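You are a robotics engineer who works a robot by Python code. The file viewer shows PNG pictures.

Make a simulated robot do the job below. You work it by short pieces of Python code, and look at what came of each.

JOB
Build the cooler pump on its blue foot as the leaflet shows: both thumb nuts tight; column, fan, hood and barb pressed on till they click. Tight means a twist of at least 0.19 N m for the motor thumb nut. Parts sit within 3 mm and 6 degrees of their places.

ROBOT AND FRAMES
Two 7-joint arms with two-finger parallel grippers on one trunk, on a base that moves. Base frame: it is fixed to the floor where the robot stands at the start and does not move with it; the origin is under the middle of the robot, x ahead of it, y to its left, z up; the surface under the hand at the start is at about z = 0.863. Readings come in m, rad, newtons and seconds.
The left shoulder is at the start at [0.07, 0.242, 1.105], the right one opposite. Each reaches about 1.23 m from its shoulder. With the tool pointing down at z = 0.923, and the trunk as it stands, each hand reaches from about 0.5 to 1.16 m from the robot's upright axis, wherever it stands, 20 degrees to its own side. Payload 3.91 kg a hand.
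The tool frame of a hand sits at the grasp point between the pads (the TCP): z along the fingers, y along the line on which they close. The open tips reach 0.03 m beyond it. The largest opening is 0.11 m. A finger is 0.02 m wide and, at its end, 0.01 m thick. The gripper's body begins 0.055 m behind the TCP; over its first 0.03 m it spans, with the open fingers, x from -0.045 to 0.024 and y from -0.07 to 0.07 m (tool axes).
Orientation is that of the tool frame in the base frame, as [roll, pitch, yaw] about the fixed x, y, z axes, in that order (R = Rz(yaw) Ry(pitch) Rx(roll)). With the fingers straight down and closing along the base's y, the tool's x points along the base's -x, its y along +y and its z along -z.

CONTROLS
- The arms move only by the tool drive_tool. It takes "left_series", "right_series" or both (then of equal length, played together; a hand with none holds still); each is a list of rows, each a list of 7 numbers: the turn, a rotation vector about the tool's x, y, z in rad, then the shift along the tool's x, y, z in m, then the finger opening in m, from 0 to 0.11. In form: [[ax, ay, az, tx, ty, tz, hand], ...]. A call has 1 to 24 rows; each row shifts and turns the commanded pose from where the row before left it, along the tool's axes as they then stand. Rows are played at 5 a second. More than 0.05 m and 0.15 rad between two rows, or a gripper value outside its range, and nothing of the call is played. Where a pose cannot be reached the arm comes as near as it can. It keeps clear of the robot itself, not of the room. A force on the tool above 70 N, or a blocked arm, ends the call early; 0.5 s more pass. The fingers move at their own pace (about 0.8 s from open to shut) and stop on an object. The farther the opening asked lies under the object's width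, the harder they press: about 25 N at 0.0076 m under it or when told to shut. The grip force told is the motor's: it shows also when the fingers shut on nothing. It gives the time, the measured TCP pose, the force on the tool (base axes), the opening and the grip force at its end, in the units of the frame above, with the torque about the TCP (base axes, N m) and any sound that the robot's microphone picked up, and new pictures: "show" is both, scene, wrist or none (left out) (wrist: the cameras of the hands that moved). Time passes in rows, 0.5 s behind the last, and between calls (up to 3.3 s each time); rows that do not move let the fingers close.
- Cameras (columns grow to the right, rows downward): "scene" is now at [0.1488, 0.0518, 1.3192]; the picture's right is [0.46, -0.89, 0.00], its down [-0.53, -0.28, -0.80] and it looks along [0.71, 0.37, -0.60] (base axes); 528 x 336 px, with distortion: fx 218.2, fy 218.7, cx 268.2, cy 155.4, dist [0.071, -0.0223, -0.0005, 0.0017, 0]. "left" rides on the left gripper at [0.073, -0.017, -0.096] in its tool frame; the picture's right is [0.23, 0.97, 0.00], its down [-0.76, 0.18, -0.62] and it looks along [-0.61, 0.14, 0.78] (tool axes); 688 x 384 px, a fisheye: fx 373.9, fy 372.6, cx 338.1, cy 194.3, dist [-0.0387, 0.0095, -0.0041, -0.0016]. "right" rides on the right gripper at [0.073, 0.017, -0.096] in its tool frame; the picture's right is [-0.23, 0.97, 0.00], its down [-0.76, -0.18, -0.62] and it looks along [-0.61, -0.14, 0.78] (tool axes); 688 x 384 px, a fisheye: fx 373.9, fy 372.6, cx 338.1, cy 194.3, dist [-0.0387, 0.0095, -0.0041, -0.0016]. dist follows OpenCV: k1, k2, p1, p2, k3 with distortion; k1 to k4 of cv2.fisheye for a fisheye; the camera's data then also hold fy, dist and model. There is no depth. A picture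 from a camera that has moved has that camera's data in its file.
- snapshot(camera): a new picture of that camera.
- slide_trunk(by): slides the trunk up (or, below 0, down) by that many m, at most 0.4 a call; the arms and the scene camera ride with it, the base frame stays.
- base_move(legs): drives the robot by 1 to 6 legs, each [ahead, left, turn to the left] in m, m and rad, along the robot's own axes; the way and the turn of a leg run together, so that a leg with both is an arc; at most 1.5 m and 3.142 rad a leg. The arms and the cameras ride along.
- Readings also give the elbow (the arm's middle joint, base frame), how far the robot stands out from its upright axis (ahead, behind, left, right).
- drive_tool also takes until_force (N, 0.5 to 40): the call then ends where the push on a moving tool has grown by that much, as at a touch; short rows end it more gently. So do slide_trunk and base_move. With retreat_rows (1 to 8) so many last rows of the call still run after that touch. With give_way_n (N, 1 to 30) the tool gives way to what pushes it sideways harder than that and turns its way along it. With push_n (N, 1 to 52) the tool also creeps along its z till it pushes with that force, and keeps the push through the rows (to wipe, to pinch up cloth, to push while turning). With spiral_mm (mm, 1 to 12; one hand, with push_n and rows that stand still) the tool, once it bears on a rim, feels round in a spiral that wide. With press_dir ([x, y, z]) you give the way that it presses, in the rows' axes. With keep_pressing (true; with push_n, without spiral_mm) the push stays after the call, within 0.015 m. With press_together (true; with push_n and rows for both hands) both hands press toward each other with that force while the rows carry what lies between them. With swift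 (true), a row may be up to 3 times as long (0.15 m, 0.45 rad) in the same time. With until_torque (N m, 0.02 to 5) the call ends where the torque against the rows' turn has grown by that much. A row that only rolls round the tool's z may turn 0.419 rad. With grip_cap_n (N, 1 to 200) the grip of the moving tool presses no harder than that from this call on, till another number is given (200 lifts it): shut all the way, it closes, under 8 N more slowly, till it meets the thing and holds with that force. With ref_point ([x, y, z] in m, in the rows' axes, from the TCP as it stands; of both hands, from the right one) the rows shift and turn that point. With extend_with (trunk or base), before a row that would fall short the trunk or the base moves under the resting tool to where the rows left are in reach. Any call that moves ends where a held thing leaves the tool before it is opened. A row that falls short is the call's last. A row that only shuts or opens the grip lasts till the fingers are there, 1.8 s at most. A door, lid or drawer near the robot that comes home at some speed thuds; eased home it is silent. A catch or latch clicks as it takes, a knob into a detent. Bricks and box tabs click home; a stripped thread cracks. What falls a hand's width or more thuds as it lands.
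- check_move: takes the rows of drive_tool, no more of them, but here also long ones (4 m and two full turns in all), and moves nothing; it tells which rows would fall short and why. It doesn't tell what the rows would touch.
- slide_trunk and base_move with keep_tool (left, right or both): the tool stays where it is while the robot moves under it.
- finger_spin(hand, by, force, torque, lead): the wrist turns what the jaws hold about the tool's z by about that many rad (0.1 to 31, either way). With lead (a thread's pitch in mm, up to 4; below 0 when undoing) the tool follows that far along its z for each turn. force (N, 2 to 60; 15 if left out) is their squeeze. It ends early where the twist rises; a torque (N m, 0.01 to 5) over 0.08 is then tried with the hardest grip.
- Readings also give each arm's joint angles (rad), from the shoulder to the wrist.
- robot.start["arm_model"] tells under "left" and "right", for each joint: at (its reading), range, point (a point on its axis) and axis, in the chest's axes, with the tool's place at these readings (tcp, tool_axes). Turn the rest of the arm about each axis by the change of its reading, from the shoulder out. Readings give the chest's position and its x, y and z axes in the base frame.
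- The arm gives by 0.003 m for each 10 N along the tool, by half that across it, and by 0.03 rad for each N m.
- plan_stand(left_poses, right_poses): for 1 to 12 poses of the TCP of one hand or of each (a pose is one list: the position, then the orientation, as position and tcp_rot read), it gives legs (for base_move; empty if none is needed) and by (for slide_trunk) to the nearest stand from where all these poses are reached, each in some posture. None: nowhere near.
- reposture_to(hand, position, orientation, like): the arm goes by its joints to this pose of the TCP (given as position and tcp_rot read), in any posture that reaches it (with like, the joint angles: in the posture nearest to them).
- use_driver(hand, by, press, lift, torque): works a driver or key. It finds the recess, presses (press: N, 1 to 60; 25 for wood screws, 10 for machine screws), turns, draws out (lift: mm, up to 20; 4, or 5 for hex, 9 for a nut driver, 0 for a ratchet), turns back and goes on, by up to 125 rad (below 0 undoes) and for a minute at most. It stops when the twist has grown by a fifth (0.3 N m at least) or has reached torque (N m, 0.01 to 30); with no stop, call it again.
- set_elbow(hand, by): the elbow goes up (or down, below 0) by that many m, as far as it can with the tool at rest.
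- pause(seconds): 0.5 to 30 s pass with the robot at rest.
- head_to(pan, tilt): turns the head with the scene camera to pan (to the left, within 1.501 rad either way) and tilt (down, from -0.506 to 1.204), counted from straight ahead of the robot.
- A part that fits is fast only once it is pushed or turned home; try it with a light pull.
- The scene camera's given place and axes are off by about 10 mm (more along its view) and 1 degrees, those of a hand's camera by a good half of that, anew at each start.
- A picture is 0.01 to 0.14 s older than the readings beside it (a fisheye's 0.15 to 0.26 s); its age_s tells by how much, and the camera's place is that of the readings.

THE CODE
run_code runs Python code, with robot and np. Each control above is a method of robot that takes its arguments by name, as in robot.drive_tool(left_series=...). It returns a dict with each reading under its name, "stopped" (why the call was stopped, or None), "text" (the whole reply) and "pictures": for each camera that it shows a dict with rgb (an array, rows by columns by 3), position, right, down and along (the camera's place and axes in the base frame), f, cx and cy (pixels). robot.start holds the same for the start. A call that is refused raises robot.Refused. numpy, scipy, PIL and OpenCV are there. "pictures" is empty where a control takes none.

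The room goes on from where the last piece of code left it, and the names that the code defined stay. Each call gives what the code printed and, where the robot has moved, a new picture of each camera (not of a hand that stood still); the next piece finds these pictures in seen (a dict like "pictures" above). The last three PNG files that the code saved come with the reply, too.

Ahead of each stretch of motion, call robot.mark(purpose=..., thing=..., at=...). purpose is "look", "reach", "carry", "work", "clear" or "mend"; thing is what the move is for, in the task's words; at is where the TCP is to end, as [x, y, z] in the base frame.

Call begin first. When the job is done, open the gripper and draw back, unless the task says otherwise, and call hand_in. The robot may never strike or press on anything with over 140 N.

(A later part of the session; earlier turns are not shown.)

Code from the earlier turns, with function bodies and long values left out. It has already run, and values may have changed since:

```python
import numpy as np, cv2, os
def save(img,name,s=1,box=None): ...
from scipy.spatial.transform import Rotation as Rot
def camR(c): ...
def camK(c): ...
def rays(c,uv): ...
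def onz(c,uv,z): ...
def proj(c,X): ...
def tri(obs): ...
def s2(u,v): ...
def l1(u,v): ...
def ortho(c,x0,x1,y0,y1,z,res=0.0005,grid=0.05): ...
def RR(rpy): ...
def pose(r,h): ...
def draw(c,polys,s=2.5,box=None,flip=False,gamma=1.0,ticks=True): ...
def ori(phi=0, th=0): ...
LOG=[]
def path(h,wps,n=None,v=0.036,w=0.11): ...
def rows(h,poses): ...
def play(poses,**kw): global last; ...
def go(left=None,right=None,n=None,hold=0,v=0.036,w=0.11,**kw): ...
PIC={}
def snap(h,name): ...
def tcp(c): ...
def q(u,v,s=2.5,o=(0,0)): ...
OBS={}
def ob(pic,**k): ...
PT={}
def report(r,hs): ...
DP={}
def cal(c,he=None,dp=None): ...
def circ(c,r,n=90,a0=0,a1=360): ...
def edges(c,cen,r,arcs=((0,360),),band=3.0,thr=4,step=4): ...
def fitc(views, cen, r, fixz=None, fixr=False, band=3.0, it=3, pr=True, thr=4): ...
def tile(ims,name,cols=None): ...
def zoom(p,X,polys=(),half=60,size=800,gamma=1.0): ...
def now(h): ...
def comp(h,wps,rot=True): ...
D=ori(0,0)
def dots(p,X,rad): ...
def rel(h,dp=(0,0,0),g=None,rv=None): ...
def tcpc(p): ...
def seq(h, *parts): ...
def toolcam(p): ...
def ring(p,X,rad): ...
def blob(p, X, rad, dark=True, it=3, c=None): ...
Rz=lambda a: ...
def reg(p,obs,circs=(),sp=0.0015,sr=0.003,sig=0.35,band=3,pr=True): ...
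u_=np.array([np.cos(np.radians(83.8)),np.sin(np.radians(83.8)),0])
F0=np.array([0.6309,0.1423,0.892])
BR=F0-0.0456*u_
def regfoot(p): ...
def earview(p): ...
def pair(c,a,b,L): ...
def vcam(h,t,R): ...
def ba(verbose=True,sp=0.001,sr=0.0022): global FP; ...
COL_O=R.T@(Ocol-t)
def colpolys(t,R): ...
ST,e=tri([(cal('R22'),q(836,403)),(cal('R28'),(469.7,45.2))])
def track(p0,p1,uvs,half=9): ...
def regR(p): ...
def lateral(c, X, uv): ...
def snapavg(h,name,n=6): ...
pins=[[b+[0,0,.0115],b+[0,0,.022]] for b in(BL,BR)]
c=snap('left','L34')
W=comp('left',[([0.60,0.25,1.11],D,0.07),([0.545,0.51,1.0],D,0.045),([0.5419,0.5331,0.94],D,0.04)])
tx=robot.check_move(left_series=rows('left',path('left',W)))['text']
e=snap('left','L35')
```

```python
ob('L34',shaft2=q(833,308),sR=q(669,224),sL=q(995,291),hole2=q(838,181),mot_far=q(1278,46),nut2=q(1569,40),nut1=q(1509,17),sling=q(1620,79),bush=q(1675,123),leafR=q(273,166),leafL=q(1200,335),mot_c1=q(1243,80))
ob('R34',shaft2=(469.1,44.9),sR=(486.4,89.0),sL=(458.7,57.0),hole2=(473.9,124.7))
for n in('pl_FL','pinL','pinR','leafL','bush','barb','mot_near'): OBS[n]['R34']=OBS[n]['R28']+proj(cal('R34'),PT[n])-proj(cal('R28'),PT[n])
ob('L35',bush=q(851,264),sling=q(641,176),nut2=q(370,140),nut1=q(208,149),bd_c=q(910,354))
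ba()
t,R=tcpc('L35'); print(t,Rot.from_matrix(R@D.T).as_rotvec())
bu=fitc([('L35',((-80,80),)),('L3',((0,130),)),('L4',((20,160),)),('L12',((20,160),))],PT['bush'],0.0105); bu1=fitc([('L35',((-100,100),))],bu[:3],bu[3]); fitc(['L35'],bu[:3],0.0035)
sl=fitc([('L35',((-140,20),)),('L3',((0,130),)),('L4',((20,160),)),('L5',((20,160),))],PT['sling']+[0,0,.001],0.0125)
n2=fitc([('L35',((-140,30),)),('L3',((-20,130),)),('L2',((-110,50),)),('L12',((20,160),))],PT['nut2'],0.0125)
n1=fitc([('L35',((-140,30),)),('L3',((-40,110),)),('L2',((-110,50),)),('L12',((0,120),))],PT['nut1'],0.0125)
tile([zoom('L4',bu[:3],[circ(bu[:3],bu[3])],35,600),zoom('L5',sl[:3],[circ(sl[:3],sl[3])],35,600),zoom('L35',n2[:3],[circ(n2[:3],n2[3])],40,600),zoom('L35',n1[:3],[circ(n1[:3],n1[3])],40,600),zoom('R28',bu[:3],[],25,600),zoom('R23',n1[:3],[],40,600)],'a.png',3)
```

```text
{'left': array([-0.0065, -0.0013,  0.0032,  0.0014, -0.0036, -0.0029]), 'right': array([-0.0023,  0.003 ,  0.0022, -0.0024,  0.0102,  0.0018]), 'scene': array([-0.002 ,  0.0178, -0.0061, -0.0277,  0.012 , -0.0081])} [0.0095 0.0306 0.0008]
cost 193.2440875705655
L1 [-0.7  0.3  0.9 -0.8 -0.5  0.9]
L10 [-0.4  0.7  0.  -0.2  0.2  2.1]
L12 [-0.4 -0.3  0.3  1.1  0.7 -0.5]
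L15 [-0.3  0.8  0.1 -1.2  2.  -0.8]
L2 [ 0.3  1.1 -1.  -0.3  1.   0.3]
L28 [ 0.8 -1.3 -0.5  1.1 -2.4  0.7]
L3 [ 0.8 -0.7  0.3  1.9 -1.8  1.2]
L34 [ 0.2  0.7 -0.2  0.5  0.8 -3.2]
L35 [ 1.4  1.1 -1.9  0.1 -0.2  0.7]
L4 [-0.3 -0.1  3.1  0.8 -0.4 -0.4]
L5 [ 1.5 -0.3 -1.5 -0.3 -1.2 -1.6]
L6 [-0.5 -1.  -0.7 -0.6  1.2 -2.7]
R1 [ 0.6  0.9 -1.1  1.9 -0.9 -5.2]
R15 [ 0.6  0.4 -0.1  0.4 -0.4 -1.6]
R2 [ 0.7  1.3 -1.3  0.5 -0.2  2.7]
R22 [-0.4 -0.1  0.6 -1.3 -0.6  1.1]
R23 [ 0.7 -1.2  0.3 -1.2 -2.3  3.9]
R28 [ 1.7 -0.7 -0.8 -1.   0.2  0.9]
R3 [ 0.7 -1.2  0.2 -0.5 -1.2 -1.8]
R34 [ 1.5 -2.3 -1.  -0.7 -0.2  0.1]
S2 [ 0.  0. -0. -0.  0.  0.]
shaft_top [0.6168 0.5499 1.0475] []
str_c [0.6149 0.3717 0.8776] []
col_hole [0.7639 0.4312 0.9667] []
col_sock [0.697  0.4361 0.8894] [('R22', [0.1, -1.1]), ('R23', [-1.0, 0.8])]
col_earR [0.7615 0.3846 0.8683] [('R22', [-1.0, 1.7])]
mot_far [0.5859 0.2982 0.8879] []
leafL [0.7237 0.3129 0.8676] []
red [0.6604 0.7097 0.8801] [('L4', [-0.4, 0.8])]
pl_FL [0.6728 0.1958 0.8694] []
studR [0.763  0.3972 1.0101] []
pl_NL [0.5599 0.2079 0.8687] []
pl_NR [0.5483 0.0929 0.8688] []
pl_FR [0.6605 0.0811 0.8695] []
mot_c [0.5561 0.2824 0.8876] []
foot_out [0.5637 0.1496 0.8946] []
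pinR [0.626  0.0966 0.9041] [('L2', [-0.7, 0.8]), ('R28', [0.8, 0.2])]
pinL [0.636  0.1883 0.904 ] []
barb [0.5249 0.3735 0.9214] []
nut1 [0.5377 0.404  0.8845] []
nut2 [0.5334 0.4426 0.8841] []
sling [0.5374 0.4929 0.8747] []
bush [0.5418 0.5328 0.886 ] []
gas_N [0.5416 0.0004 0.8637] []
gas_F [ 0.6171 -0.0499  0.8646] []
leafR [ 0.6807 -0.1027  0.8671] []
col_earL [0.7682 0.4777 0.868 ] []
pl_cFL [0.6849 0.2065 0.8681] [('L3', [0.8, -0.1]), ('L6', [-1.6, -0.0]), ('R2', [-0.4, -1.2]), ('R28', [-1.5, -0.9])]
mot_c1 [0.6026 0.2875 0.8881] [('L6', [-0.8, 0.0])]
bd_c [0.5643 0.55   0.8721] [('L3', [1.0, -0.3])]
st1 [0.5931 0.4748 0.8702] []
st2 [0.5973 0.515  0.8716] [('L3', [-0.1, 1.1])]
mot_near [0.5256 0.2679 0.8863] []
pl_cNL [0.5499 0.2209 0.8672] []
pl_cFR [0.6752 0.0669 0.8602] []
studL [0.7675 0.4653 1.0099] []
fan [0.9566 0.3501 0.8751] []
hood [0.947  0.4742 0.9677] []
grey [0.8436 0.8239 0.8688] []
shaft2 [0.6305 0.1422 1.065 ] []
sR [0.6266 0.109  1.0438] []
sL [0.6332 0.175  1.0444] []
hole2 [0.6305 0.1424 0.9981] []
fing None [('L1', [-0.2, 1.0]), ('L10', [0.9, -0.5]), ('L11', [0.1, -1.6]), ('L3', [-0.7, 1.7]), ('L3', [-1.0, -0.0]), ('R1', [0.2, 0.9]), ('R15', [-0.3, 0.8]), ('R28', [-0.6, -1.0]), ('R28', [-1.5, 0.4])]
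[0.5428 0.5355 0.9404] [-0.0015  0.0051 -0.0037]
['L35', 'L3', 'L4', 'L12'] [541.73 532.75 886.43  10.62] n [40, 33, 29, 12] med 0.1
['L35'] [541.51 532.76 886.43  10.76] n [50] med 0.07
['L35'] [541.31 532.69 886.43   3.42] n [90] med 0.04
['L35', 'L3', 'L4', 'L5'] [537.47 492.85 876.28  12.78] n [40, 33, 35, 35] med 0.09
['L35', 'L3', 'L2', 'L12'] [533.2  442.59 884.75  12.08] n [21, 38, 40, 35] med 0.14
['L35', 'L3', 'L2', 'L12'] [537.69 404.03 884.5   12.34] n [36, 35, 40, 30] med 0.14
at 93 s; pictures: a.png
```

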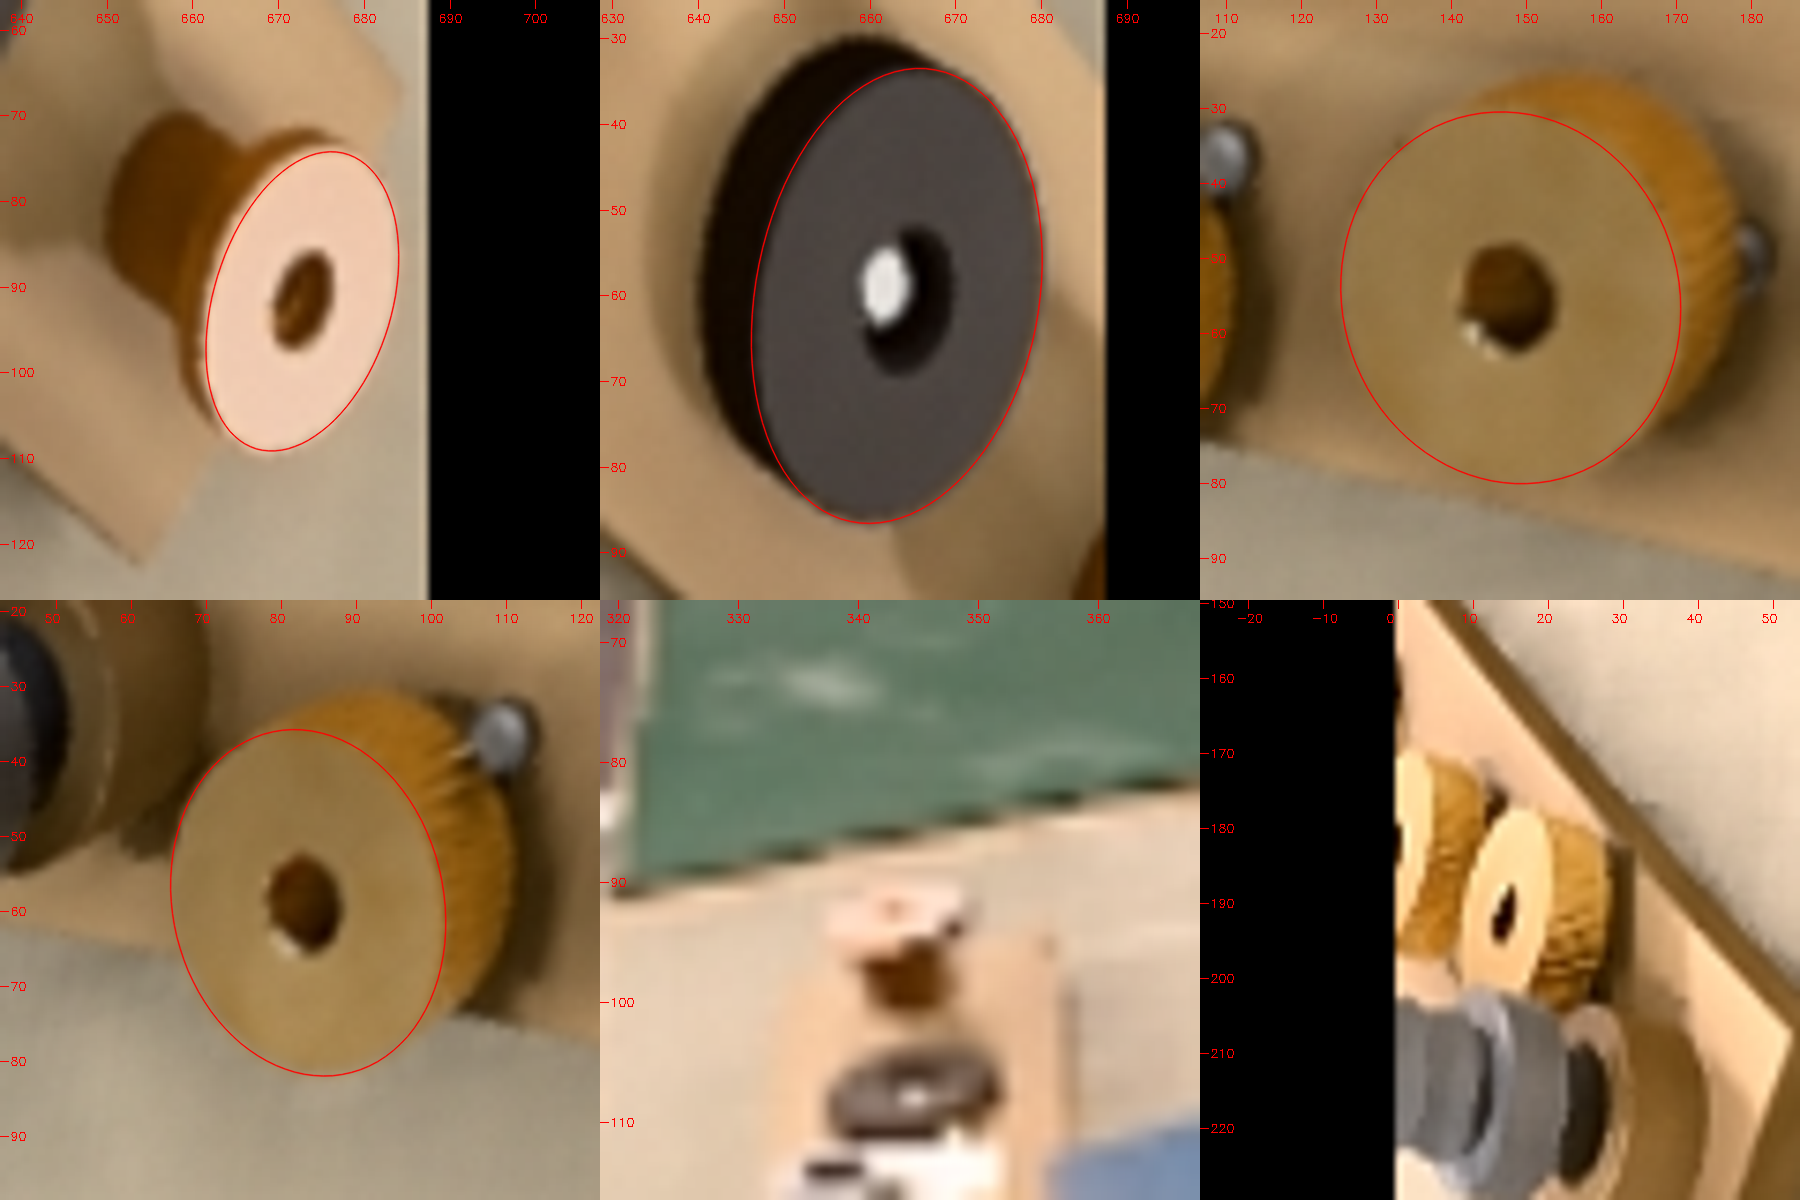

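```python
def toward(p,X,Rt=None,g=None):
    # a waypoint that brings the TCP of registered picture p to X (and orientation Rt)
    h=PIC[p]['hand']; t,R=tcpc(p)
    return rel(h,np.array(X)-t,g,rv=None if Rt is None else Rot.from_matrix(Rt@R.T).as_rotvec())
r=play(seq('left',('m',[toward('L35',[0.5415,0.5328,0.9128],D,0.034)],4),('h',1),('g',0.01),('h',1)),grip_cap_n=10)
c=snap('left','L36'); t,R=tcp(c); print(t)
b=fitc([('L36',((-60,60),(130,230)))],t+[0,0,-0.0264],0.0107,band=6); fitc(['L36'],b[:3],0.0034)
save(zoom('L36',b[:3],[circ(b[:3],b[3])],70,900,0.8),'l.png')
```

```text
left p [0.5396 0.5313 0.9124] dp(mm) [-2.1  1.4  2.3] dR(mrad) [ 4. -2. -3.] F [-0.7, 1.9, -0.1] T [0.08, 0.0, -0.02] w 0.0204 g 9.1 elb [0.1024, 0.785, 1.099]
   stopped: None {'left_mean force': [-0.21, 1.21, -0.07], 'right_mean force': [-0.3, 0.01, 0.14]}
[0.5414 0.5312 0.9123]
['L36'] [540.42 531.47 885.92  10.68] n [48] med 0.08
['L36'] [540.07 531.17 885.92   3.44] n [90] med 0.1
at 95 s; pictures: scene, left, l.png
```

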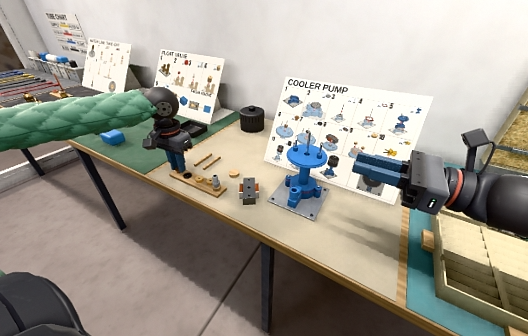

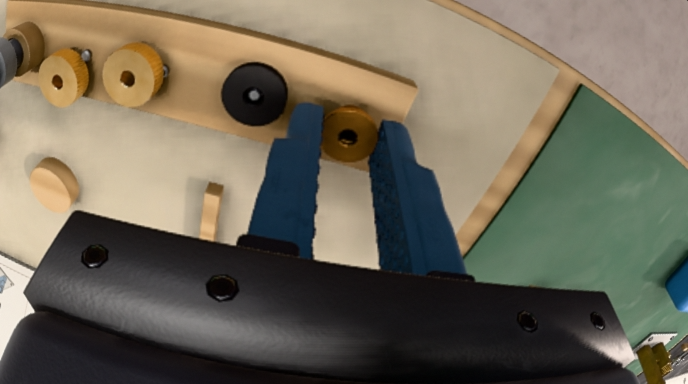

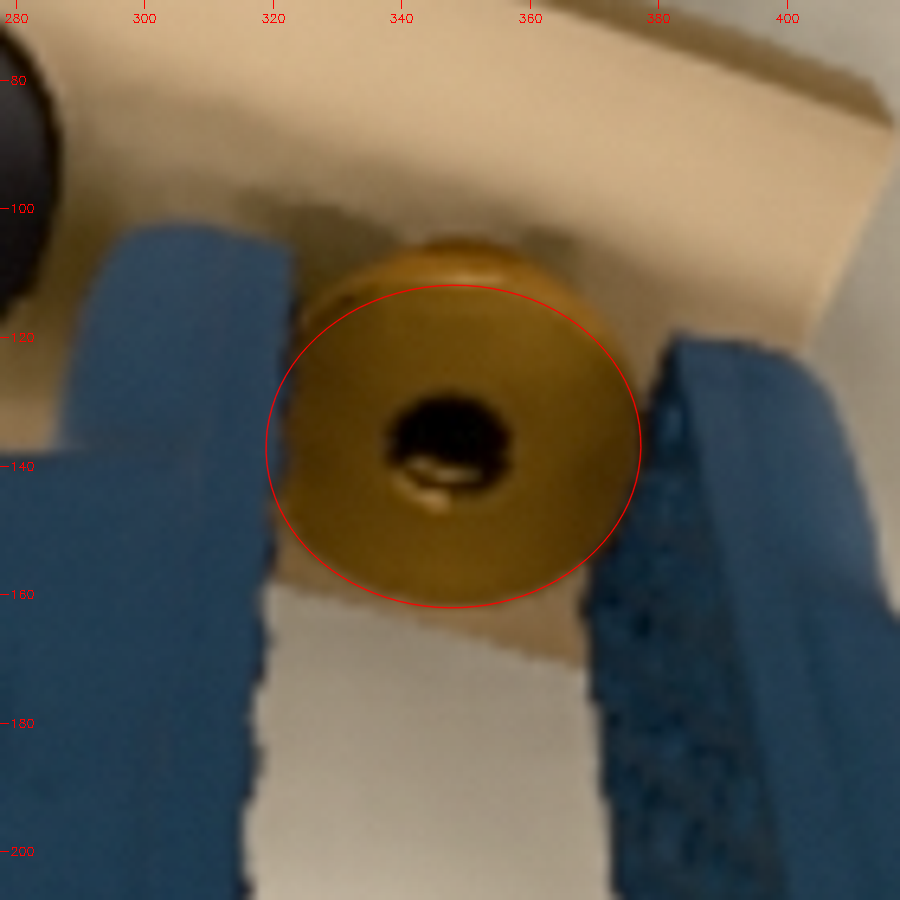

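```python
HB=R.T@(np.array([0.5402,0.5313,b[2]])-t); print(HB)
ST=PT['shaft2'].copy(); RB=Rz(-55)@R
robot.mark(purpose='carry',thing='bushing',at=[0.6305,0.1422,1.031])
pT=ST+[0,0,0.021]-RB@HB
W=comp('left',[(t+[0,0,0.03],None,None),([0.59,0.33,1.10],Rz(-35)@R,None),([0.622,0.19,1.128],RB,None),(pT,RB,None)])
tx=robot.check_move(left_series=rows('left',path('left',W,None,0.03)))['text']; print(tx); assert 'every row' in tx
r=go(left=W,v=0.03,hold=2)
c=snap('left','L37'); d=snapavg('right','R37',3); regR('R37'); t,R=tcp(c); print(t+R@HB)
axis=np.array([[ST[0],ST[1],z] for z in np.linspace(0.998,1.09,12)])
tile([zoom('L37',ST,[ST,PT['sL'],PT['sR'],PT['hole2']],110,900,0.8),zoom('R37',ST,[axis],45,900,0.8)],'a.png')
```

```text
[0.0013 0.0001 0.0264]
every row is in reach
left p [0.6312 0.1388 1.1123] dp(mm) [-0.2 -1.   2.1] dR(mrad) [ 2. -1.  4.] F [-0.3, -1.1, -0.3] T [-0.02, -0.01, -0.01] w 0.0204 g 9.2 elb [0.378, 0.5695, 1.4068]
   stopped: None {'left_mean force': [0.06, -0.39, -0.27], 'right_mean force': [-0.12, -0.04, -0.19]}
regR R37 7 [ 0.2 -1.6 -0.2  0.4  0.1 -0.7] 0.43
[0.6309 0.1391 1.0871]
at 100 s; pictures: scene, right, left, a.png
```

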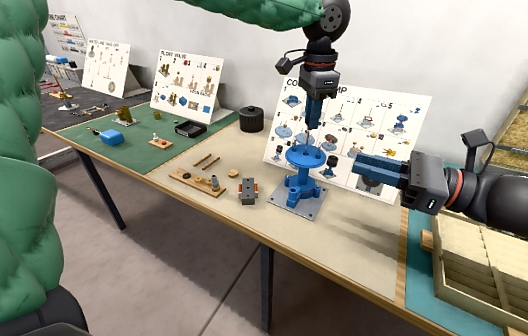

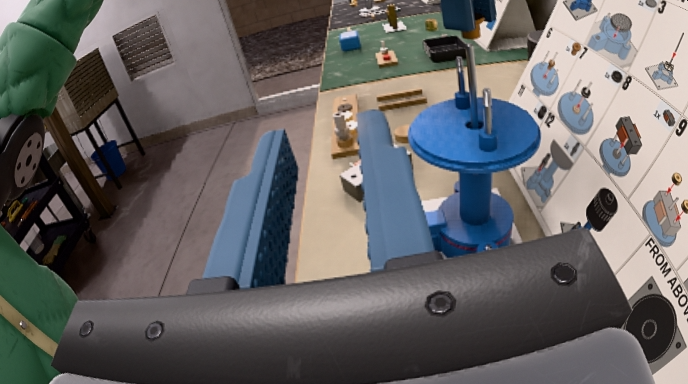

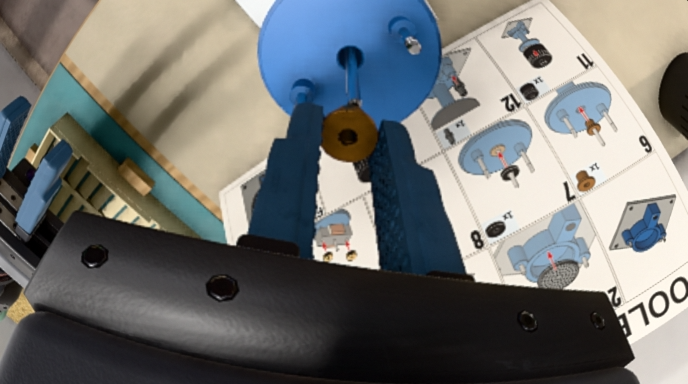

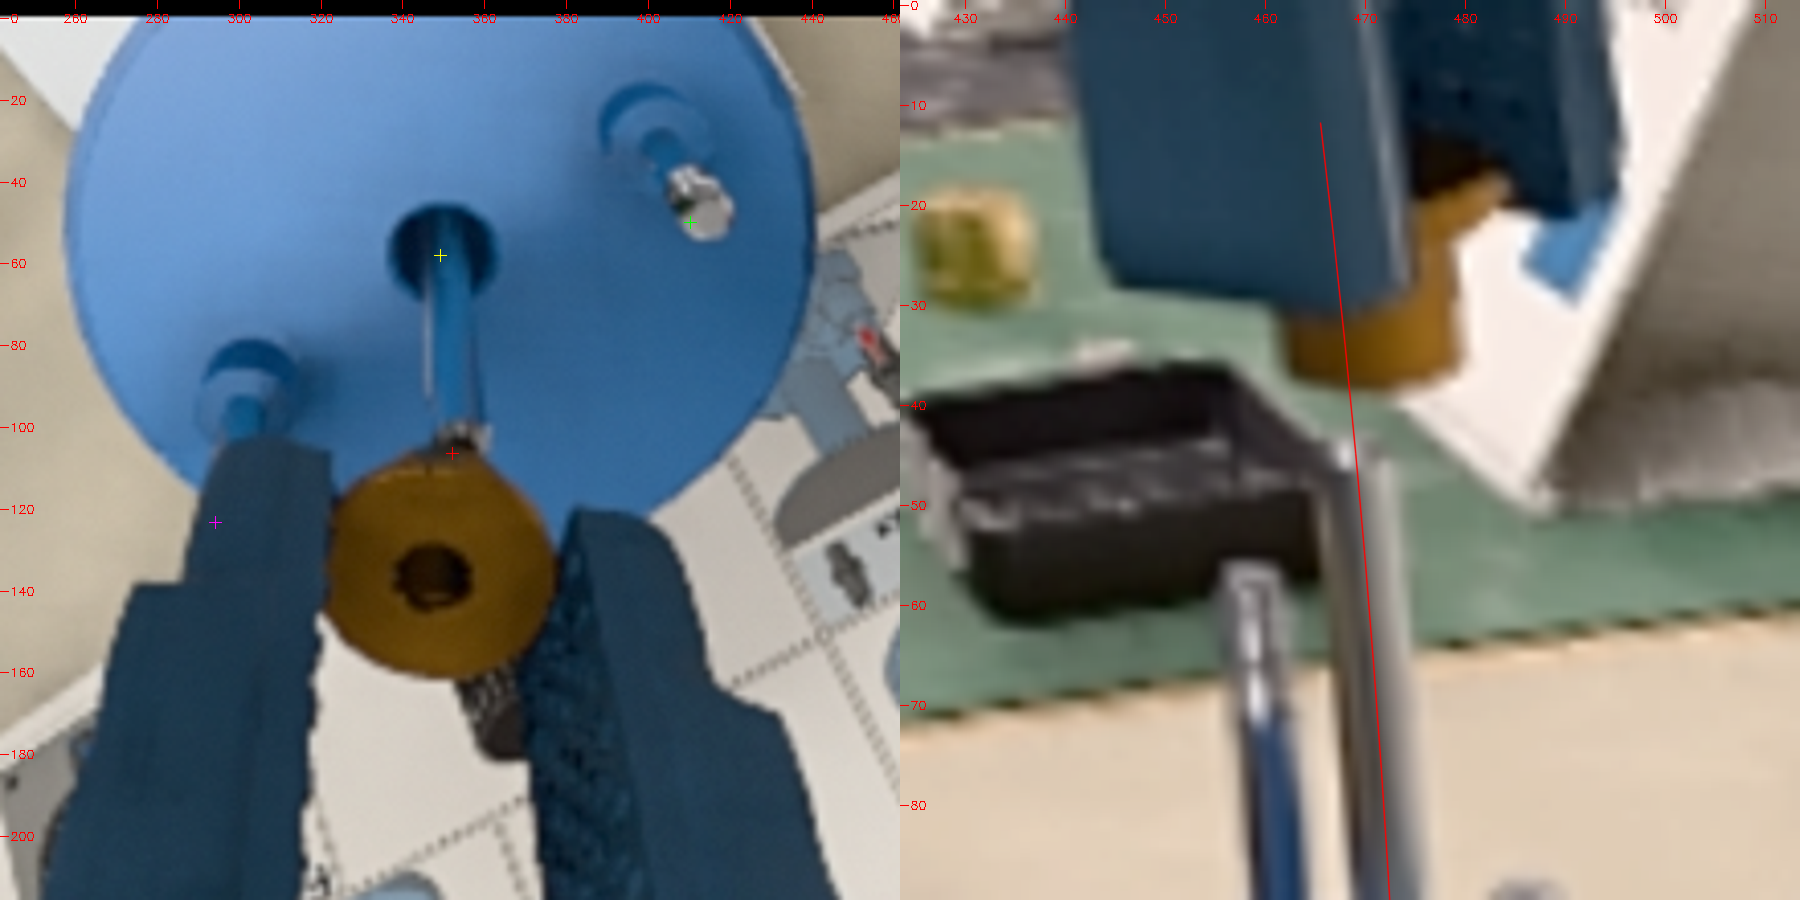

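```python
H2=PT['hole2']
dtop=fitc([('L34',((-35,35),)),('R34',((20,110),))],H2,0.050,band=4); dlip=fitc([('L34',((75,120),(-110,-70))),('R34',((-45,-15),(145,175)))],H2-[0,0,.005],0.053,band=3)
fitc([('L34',((50,310),)),('R34',((120,380),))],H2,0.0072)
def side(c,X,uv):
    # horizontal unit normal s of the vertical plane through the ray uv, and the signed distance from X to that plane
    d=rays(c,uv)[0]; s=np.cross(d,[0,0,1.]); s/=np.linalg.norm(s); return s[:2],float((c['position']-X)@s)
def vert(obs):
    A=[];b=[]
    for c,uv in obs:
        s,k=side(c,np.zeros(3),uv); A.append(s); b.append(k)
    return np.linalg.lstsq(np.array(A),np.array(b),rcond=None)[0]
reg('L37',[('hole2',(349.7,57.4)),('sL',(414.9,49.2))],[(dlip[:3],dlip[3],((20,65),(-165,-125))),(dtop[:3],dtop[3],((-30,0),))],sr=0.002)
cl,cr=cal('L37'),cal('R37'); t,R=tcpc('L37'); print('held top',t+R@HB,'bottom',t+R@(HB+[0,0,.015]),Rot.from_matrix(R@RB.T).as_rotvec())
hb=vert([(cl,proj(cl,t+R@(HB+[0,0,.015]))),(cr,(470.8,35))]); sh=vert([(cl,(353.8,102)),(cr,(469.3,48))]); print(hb,sh,(sh-hb)*1e3)
```

```text
['L34', 'R34'] [630.23 142.27 997.79  52.61] n [18, 22] med 0.21
['L34', 'R34'] [630.34 142.3  994.12  54.53] n [22, 16] med 0.11
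['L34', 'R34'] [630.35 142.33 998.44   7.66] n [64, 63] med 0.18
reg L37 [-0.1 -1.1 -0.7  1.6 -0.6  0.4] [ 0.5  0.3 -2.8  0.1] [22, 4] 0.16
held top [0.6308 0.1383 1.0863] bottom [0.6309 0.1382 1.0713] [-0.0022  0.0011  0.0085]
[0.6309 0.1382] [0.6305 0.1424] [-0.3697  4.2314]
at 100 s; pictures: none, as the robot has not moved
```

```python
H2=np.array([0.6303,0.1423,0.998]); SL=H2+0.0341*u_+[0,0,0.0442]; SR=H2-0.0341*u_+[0,0,0.0442]
print(proj(cal('L37'),SL),proj(cal('L34'),[SL,SR]),OBS['sL']['L34'],OBS['sR']['L34'],proj(cal('R34'),[SL,SR]))
r=go(left=[rel('left',[-0.0004,0.0042,-0.004])],n=2,hold=2)
c=snap('left','L38'); d=snapavg('right','R38',3); regR('R38')
def regcol(p,az):
    reg(p,[],[(dlip[:3],dlip[3],((az-105,az-65),(az+65,az+105))),(dtop[:3],dtop[3],((az+120,az+150),(az-155,az-125))),(H2,0.0075,((az-130,az-40),(az+40,az+130)))],sr=0.002,band=5)
regcol('L38',140); t,R=tcpc('L38'); print(t+R@(HB+[0,0,.015]))
tile([zoom('L38',ST,[ST,SL,SR,[t+R@(HB+[0,0,z]) for z in np.linspace(0,.08,9)]],110,900,0.8),zoom('R38',ST,[axis],45,900,0.8)],'a.png')
```

```text
[414.2903  47.5782] [[399.0902 115.9495]
 [266.4897  88.3777]] [397.7 116.1] [267.3  89.3] [[458.8542  59.0798]
 [486.602   91.6981]]
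left p [0.63   0.1445 1.1083] dp(mm) [-1.   0.5  2.1] dR(mrad) [ 2. -1.  2.] F [0.0, 0.3, -0.6] T [0.0, 0.01, 0.01] w 0.0204 g 9.0 elb [0.3784, 0.5731, 1.4061]
   stopped: None {'left_mean force': [0.18, -0.28, -0.56], 'right_mean force': [-0.06, 0.18, -0.31]}
regR R38 7 [ 0.1 -1.2 -0.3  0.3 -0.3 -0.6] 0.27
reg L38 [-0.8  1.8 -1.   2.3 -0.3  0.1] [] [20, 8, 46] 0.29
[0.6302 0.1451 1.0665]
at 101 s; pictures: scene, left, a.png
```

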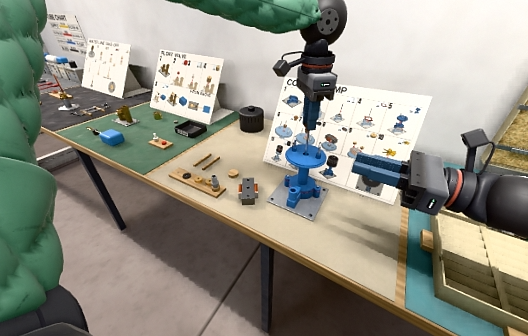

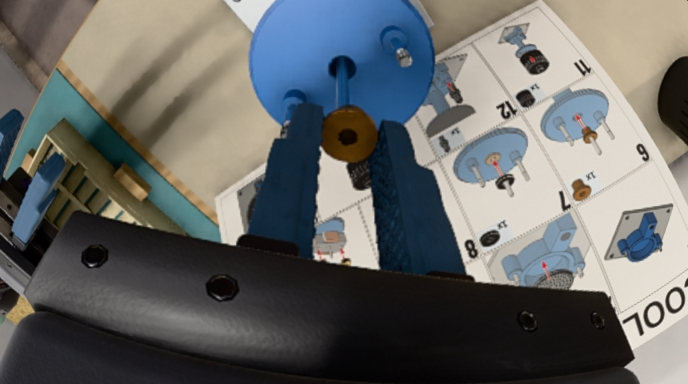

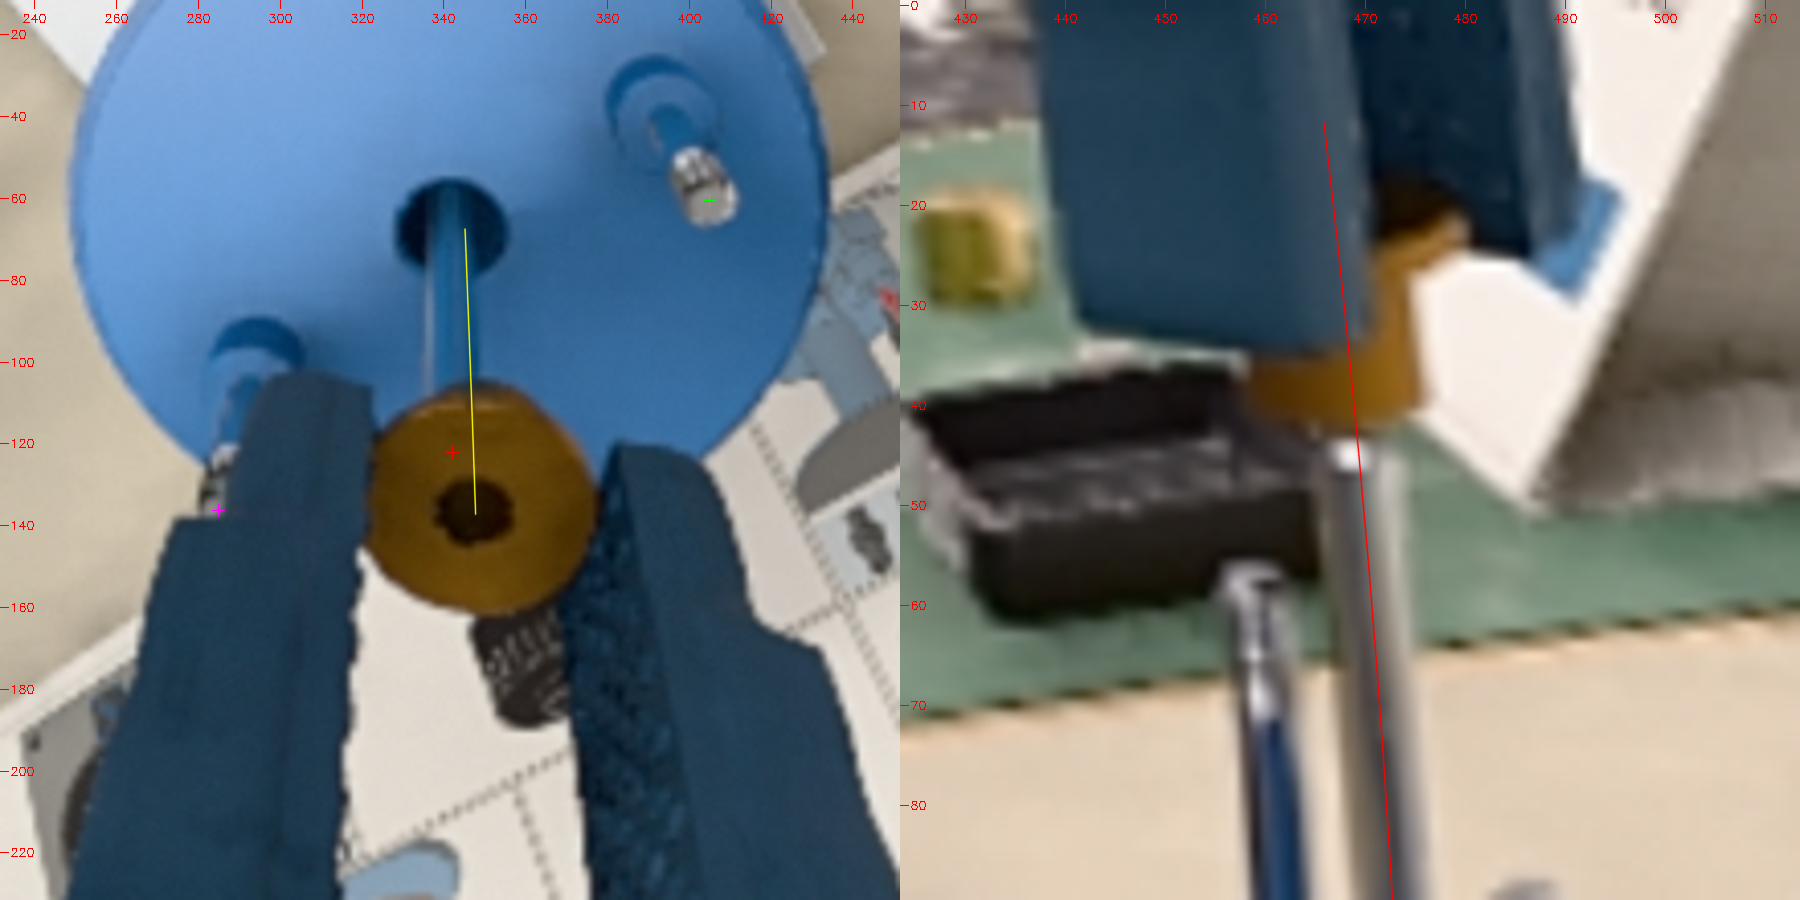

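```python
c=snap('left','L38b'); d=snapavg('right','R38b',3); regR('R38b'); DP['L38b']=DP['L38']; regcol('L38b',140); t,R=tcpc('L38b'); print(t+R@(HB+[0,0,.015]))
print(track('L38','L38b',[(404,60),(535,62),(492,160)]))
for cm,rr in LOG[-6:]: print(rr['time_s'],rr['left_position'],cm['left'][0],rr['chest position'],rr['chest axes'][2],rr['left_joint angles'])
```

```text
regR R38b 7 [ 0.1 -1.2 -0.3  0.3 -0.3 -0.6] 0.27
reg L38b [-0.8  1.9 -1.   2.3 -0.3  0.1] [] [20, 8, 46] 0.27
[0.6302 0.1451 1.0665]
[[404.      60.       0.9994]
 [535.      62.       0.9973]
 [492.     160.       0.9977]]
86.4 [0.631, 0.1422, 1.0294] [0.631  0.1418 1.0299] [0.0093, -0.0017, 1.103] [0.0084, -0.001, 1.0] [-0.805, 2.454, 0.915, 2.128, 2.012, -1.194, 1.056]
89.0 [0.6222, 0.1455, 1.1211] [0.623  0.1458 1.1179] [0.0086, -0.0007, 1.1051] [0.0081, -0.0007, 1.0] [-0.707, 2.433, 0.976, 2.091, 2.128, -1.316, 1.009]
93.0 [0.5422, 0.5354, 0.9407] [0.5431 0.5326 0.9377] [0.0055, 0.0013, 1.1037] [0.0063, 0.0017, 1.0] [-0.513, 1.557, 0.585, 2.176, 1.604, -1.637, 0.595]
95.4 [0.5396, 0.5313, 0.9124] [0.5417 0.5299 0.9101] [0.0055, 0.0015, 1.1036] [0.0062, 0.0019, 1.0] [-0.532, 1.555, 0.548, 2.187, 1.562, -1.587, 0.604]
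100.0 [0.6312, 0.1388, 1.1123] [0.6314 0.1398 1.1102] [0.0099, -0.0003, 1.1038] [0.0081, -0.0006, 1.0] [-0.752, 2.438, 1.007, 2.07, 2.112, -1.323, 0.169]
100.8 [0.63, 0.1445, 1.1083] [0.631  0.144  1.1062] [0.0099, -0.0002, 1.1038] [0.0081, -0.0006, 1.0] [-0.754, 2.431, 1.0, 2.077, 2.105, -1.321, 0.166]
at 101 s; pictures: none, as the robot has not moved
```

```python
r=go(left=[rel('left',[0.0003,-0.0024,0])],n=3,hold=1)
c=snap('left','L39'); d=snapavg('right','R39',3); regR('R39')
regcol('L39',140); t,R=tcpc('L39'); print(t+R@(HB+[0,0,.015]))
tile([zoom('L39',ST,[ST,SL,SR,[t+R@(HB+[0,0,z]) for z in np.linspace(0,.08,9)]],110,900,0.8),zoom('R39',ST,[axis],45,900,0.8)],'a.png')
```

```text
left p [0.6317 0.1419 1.1073] dp(mm) [0.4 0.3 1.1] dR(mrad) [ 2. -1.  2.] F [-0.3, -0.4, 0.2] T [-0.01, 0.0, 0.01] w 0.0204 g 9.3 elb [0.3804, 0.5708, 1.4031]
regR R39 7 [ 0.1 -1.3 -0.3  0.4 -0.2 -0.7] 0.26
reg L39 [0.5 1.  0.2 2.3 0.4 0.1] [] [20, 8, 46] 0.21
[0.6303 0.1436 1.0663]
at 102 s; pictures: scene, a.png
```

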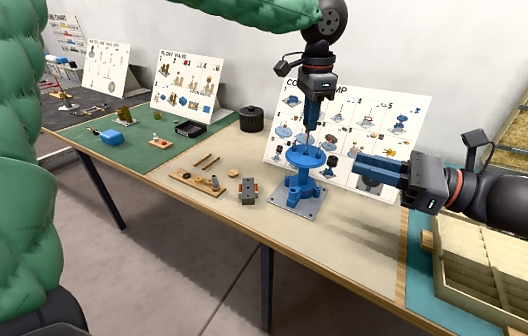

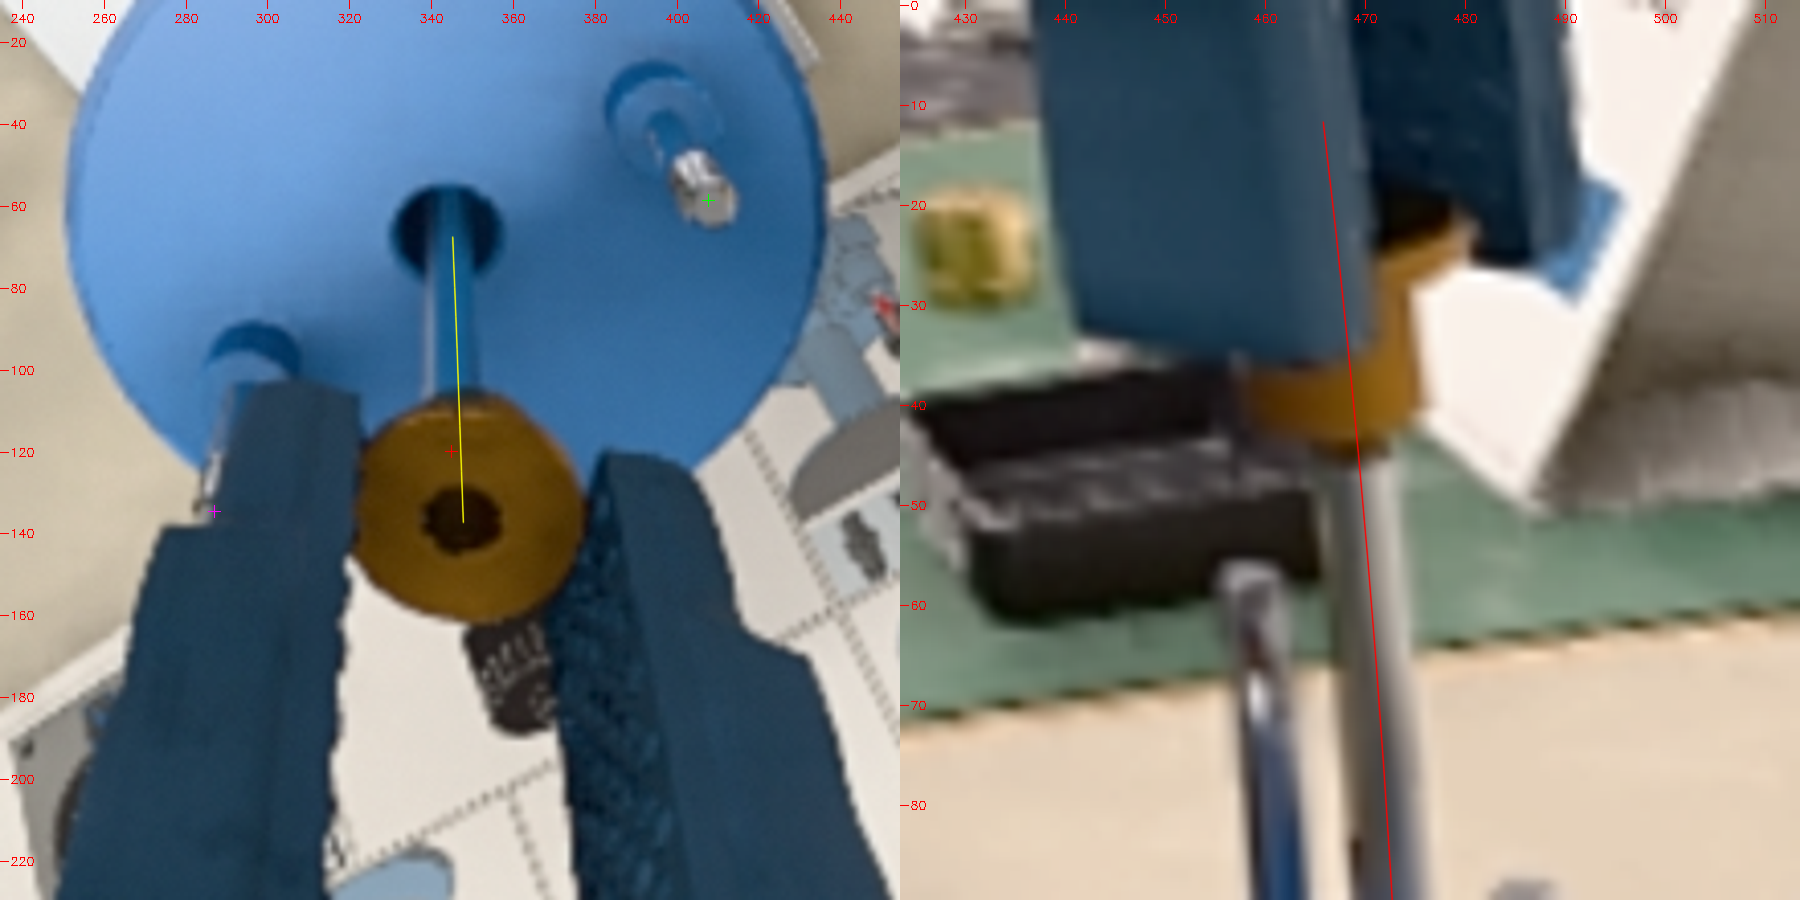

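```python
r=play(seq('left',('m',[rel('left',[0.0007,-0.0015,0])],2),('m',[rel('left',[0.0007,-0.0015,-0.02])],8)),until_force=3.5)
c=snap('left','L40'); d=snapavg('right','R40',3); regR('R40')
regcol('L40',140); t,R=tcpc('L40'); print(t+R@(HB+[0,0,.015]))
tile([zoom('L40',ST,[ST,SL,SR,[t+R@(HB+[0,0,z]) for z in np.linspace(0,.08,9)]],110,900,0.8),zoom('R40',ST,[axis],45,900,0.8)],'a.png')
```

```text
left p [0.6317 0.1402 1.0872] dp(mm) [-0.3  0.1  1. ] dR(mrad) [ 2. -1.  2.] F [-0.7, 0.3, 1.7] T [0.0, 0.0, 0.04] w 0.0204 g 9.0 elb [0.3867, 0.5676, 1.4001]
regR R40 7 [ 0.1 -1.3 -0.3  0.4 -0.2 -0.7] 0.26
reg L40 [0.5 2.  2.1 0.1 1.1 0.2] [] [20, 7, 46] 0.19
[0.6313 0.1422 1.0475]
at 104 s; pictures: scene, left, a.png
```

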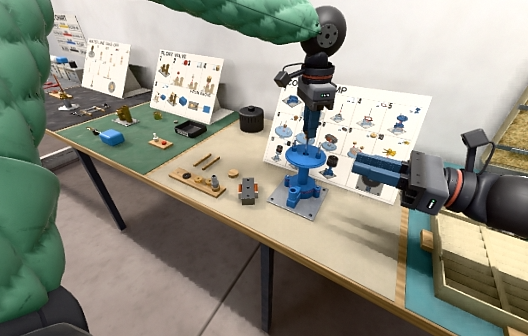

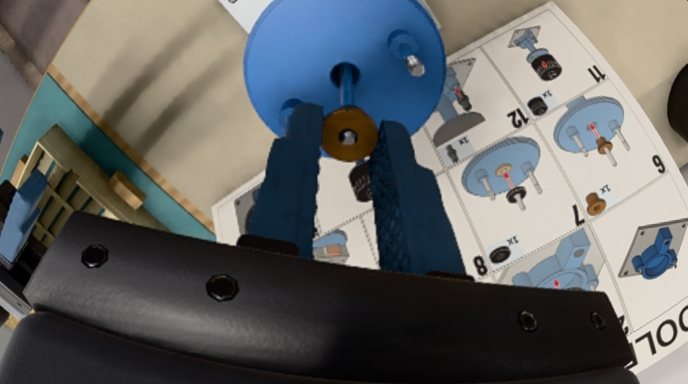

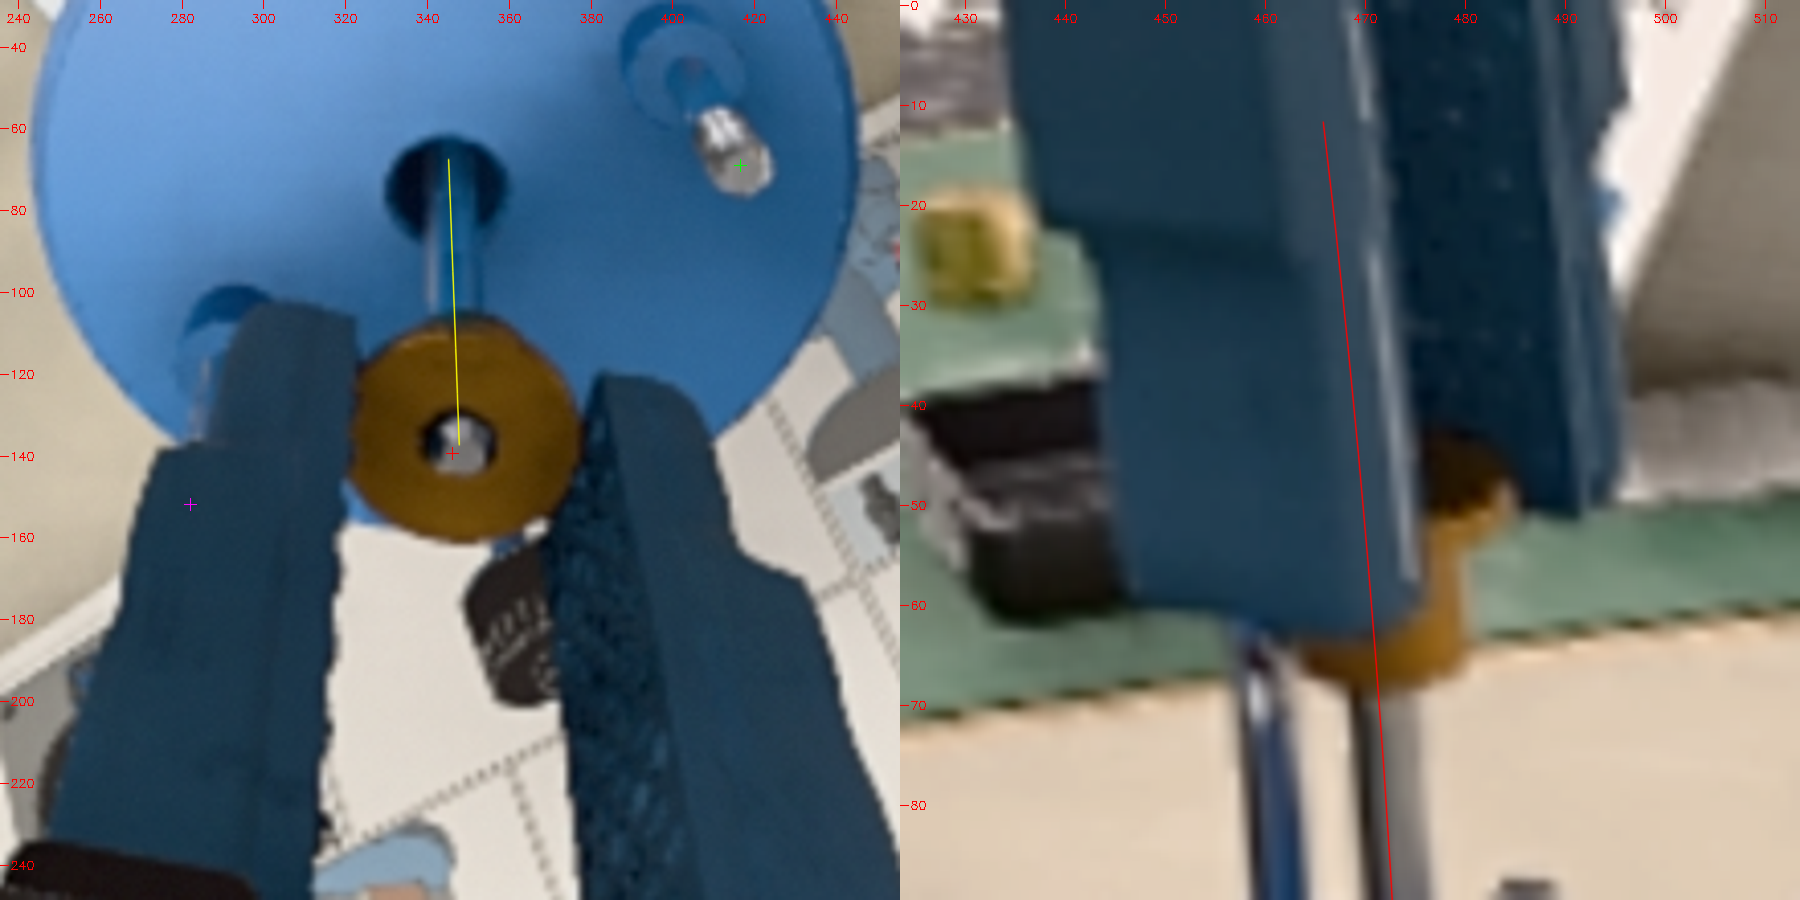

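```python
r=go(left=[rel('left',[-0.0007,0,-0.02]),rel('left',[-0.0007,0,-0.0585])],n=13,until_force=4)
c=snap('left','L41'); d=snapavg('right','R41',3); regR('R41')
t,R=tcp(c); print(t+R@(HB+[0,0,.015]))
tile([zoom('L41',H2,[],140,900,0.8),zoom('R41',H2,[axis],55,900,0.8)],'a.png')
```

```text
left p [0.6294 0.1415 1.0377] dp(mm) [-1.9  1.4 10. ] dR(mrad) [ 2. -1.  2.] F [0.3, -0.5, -0.1] T [-0.01, 0.03, -0.01] w 0.0204 g 8.8 elb [0.398, 0.5641, 1.3865]
   stopped: stopped in row 12 (left hand): the force on the tool changed by as much as was asked; the commanded pose now lies on the row's line, as far along as the tool got {'stopped in row 12 (left hand)': "the force on the tool changed by as much as was asked; the commanded pose now lies on the row's line, as far along as the tool got"}
regR R41 7 [ 0.2 -1.7 -0.5  0.6 -0.4 -0.5] 0.59
[0.6306 0.1407 0.9972]
at 107 s; pictures: scene, left, a.png
```

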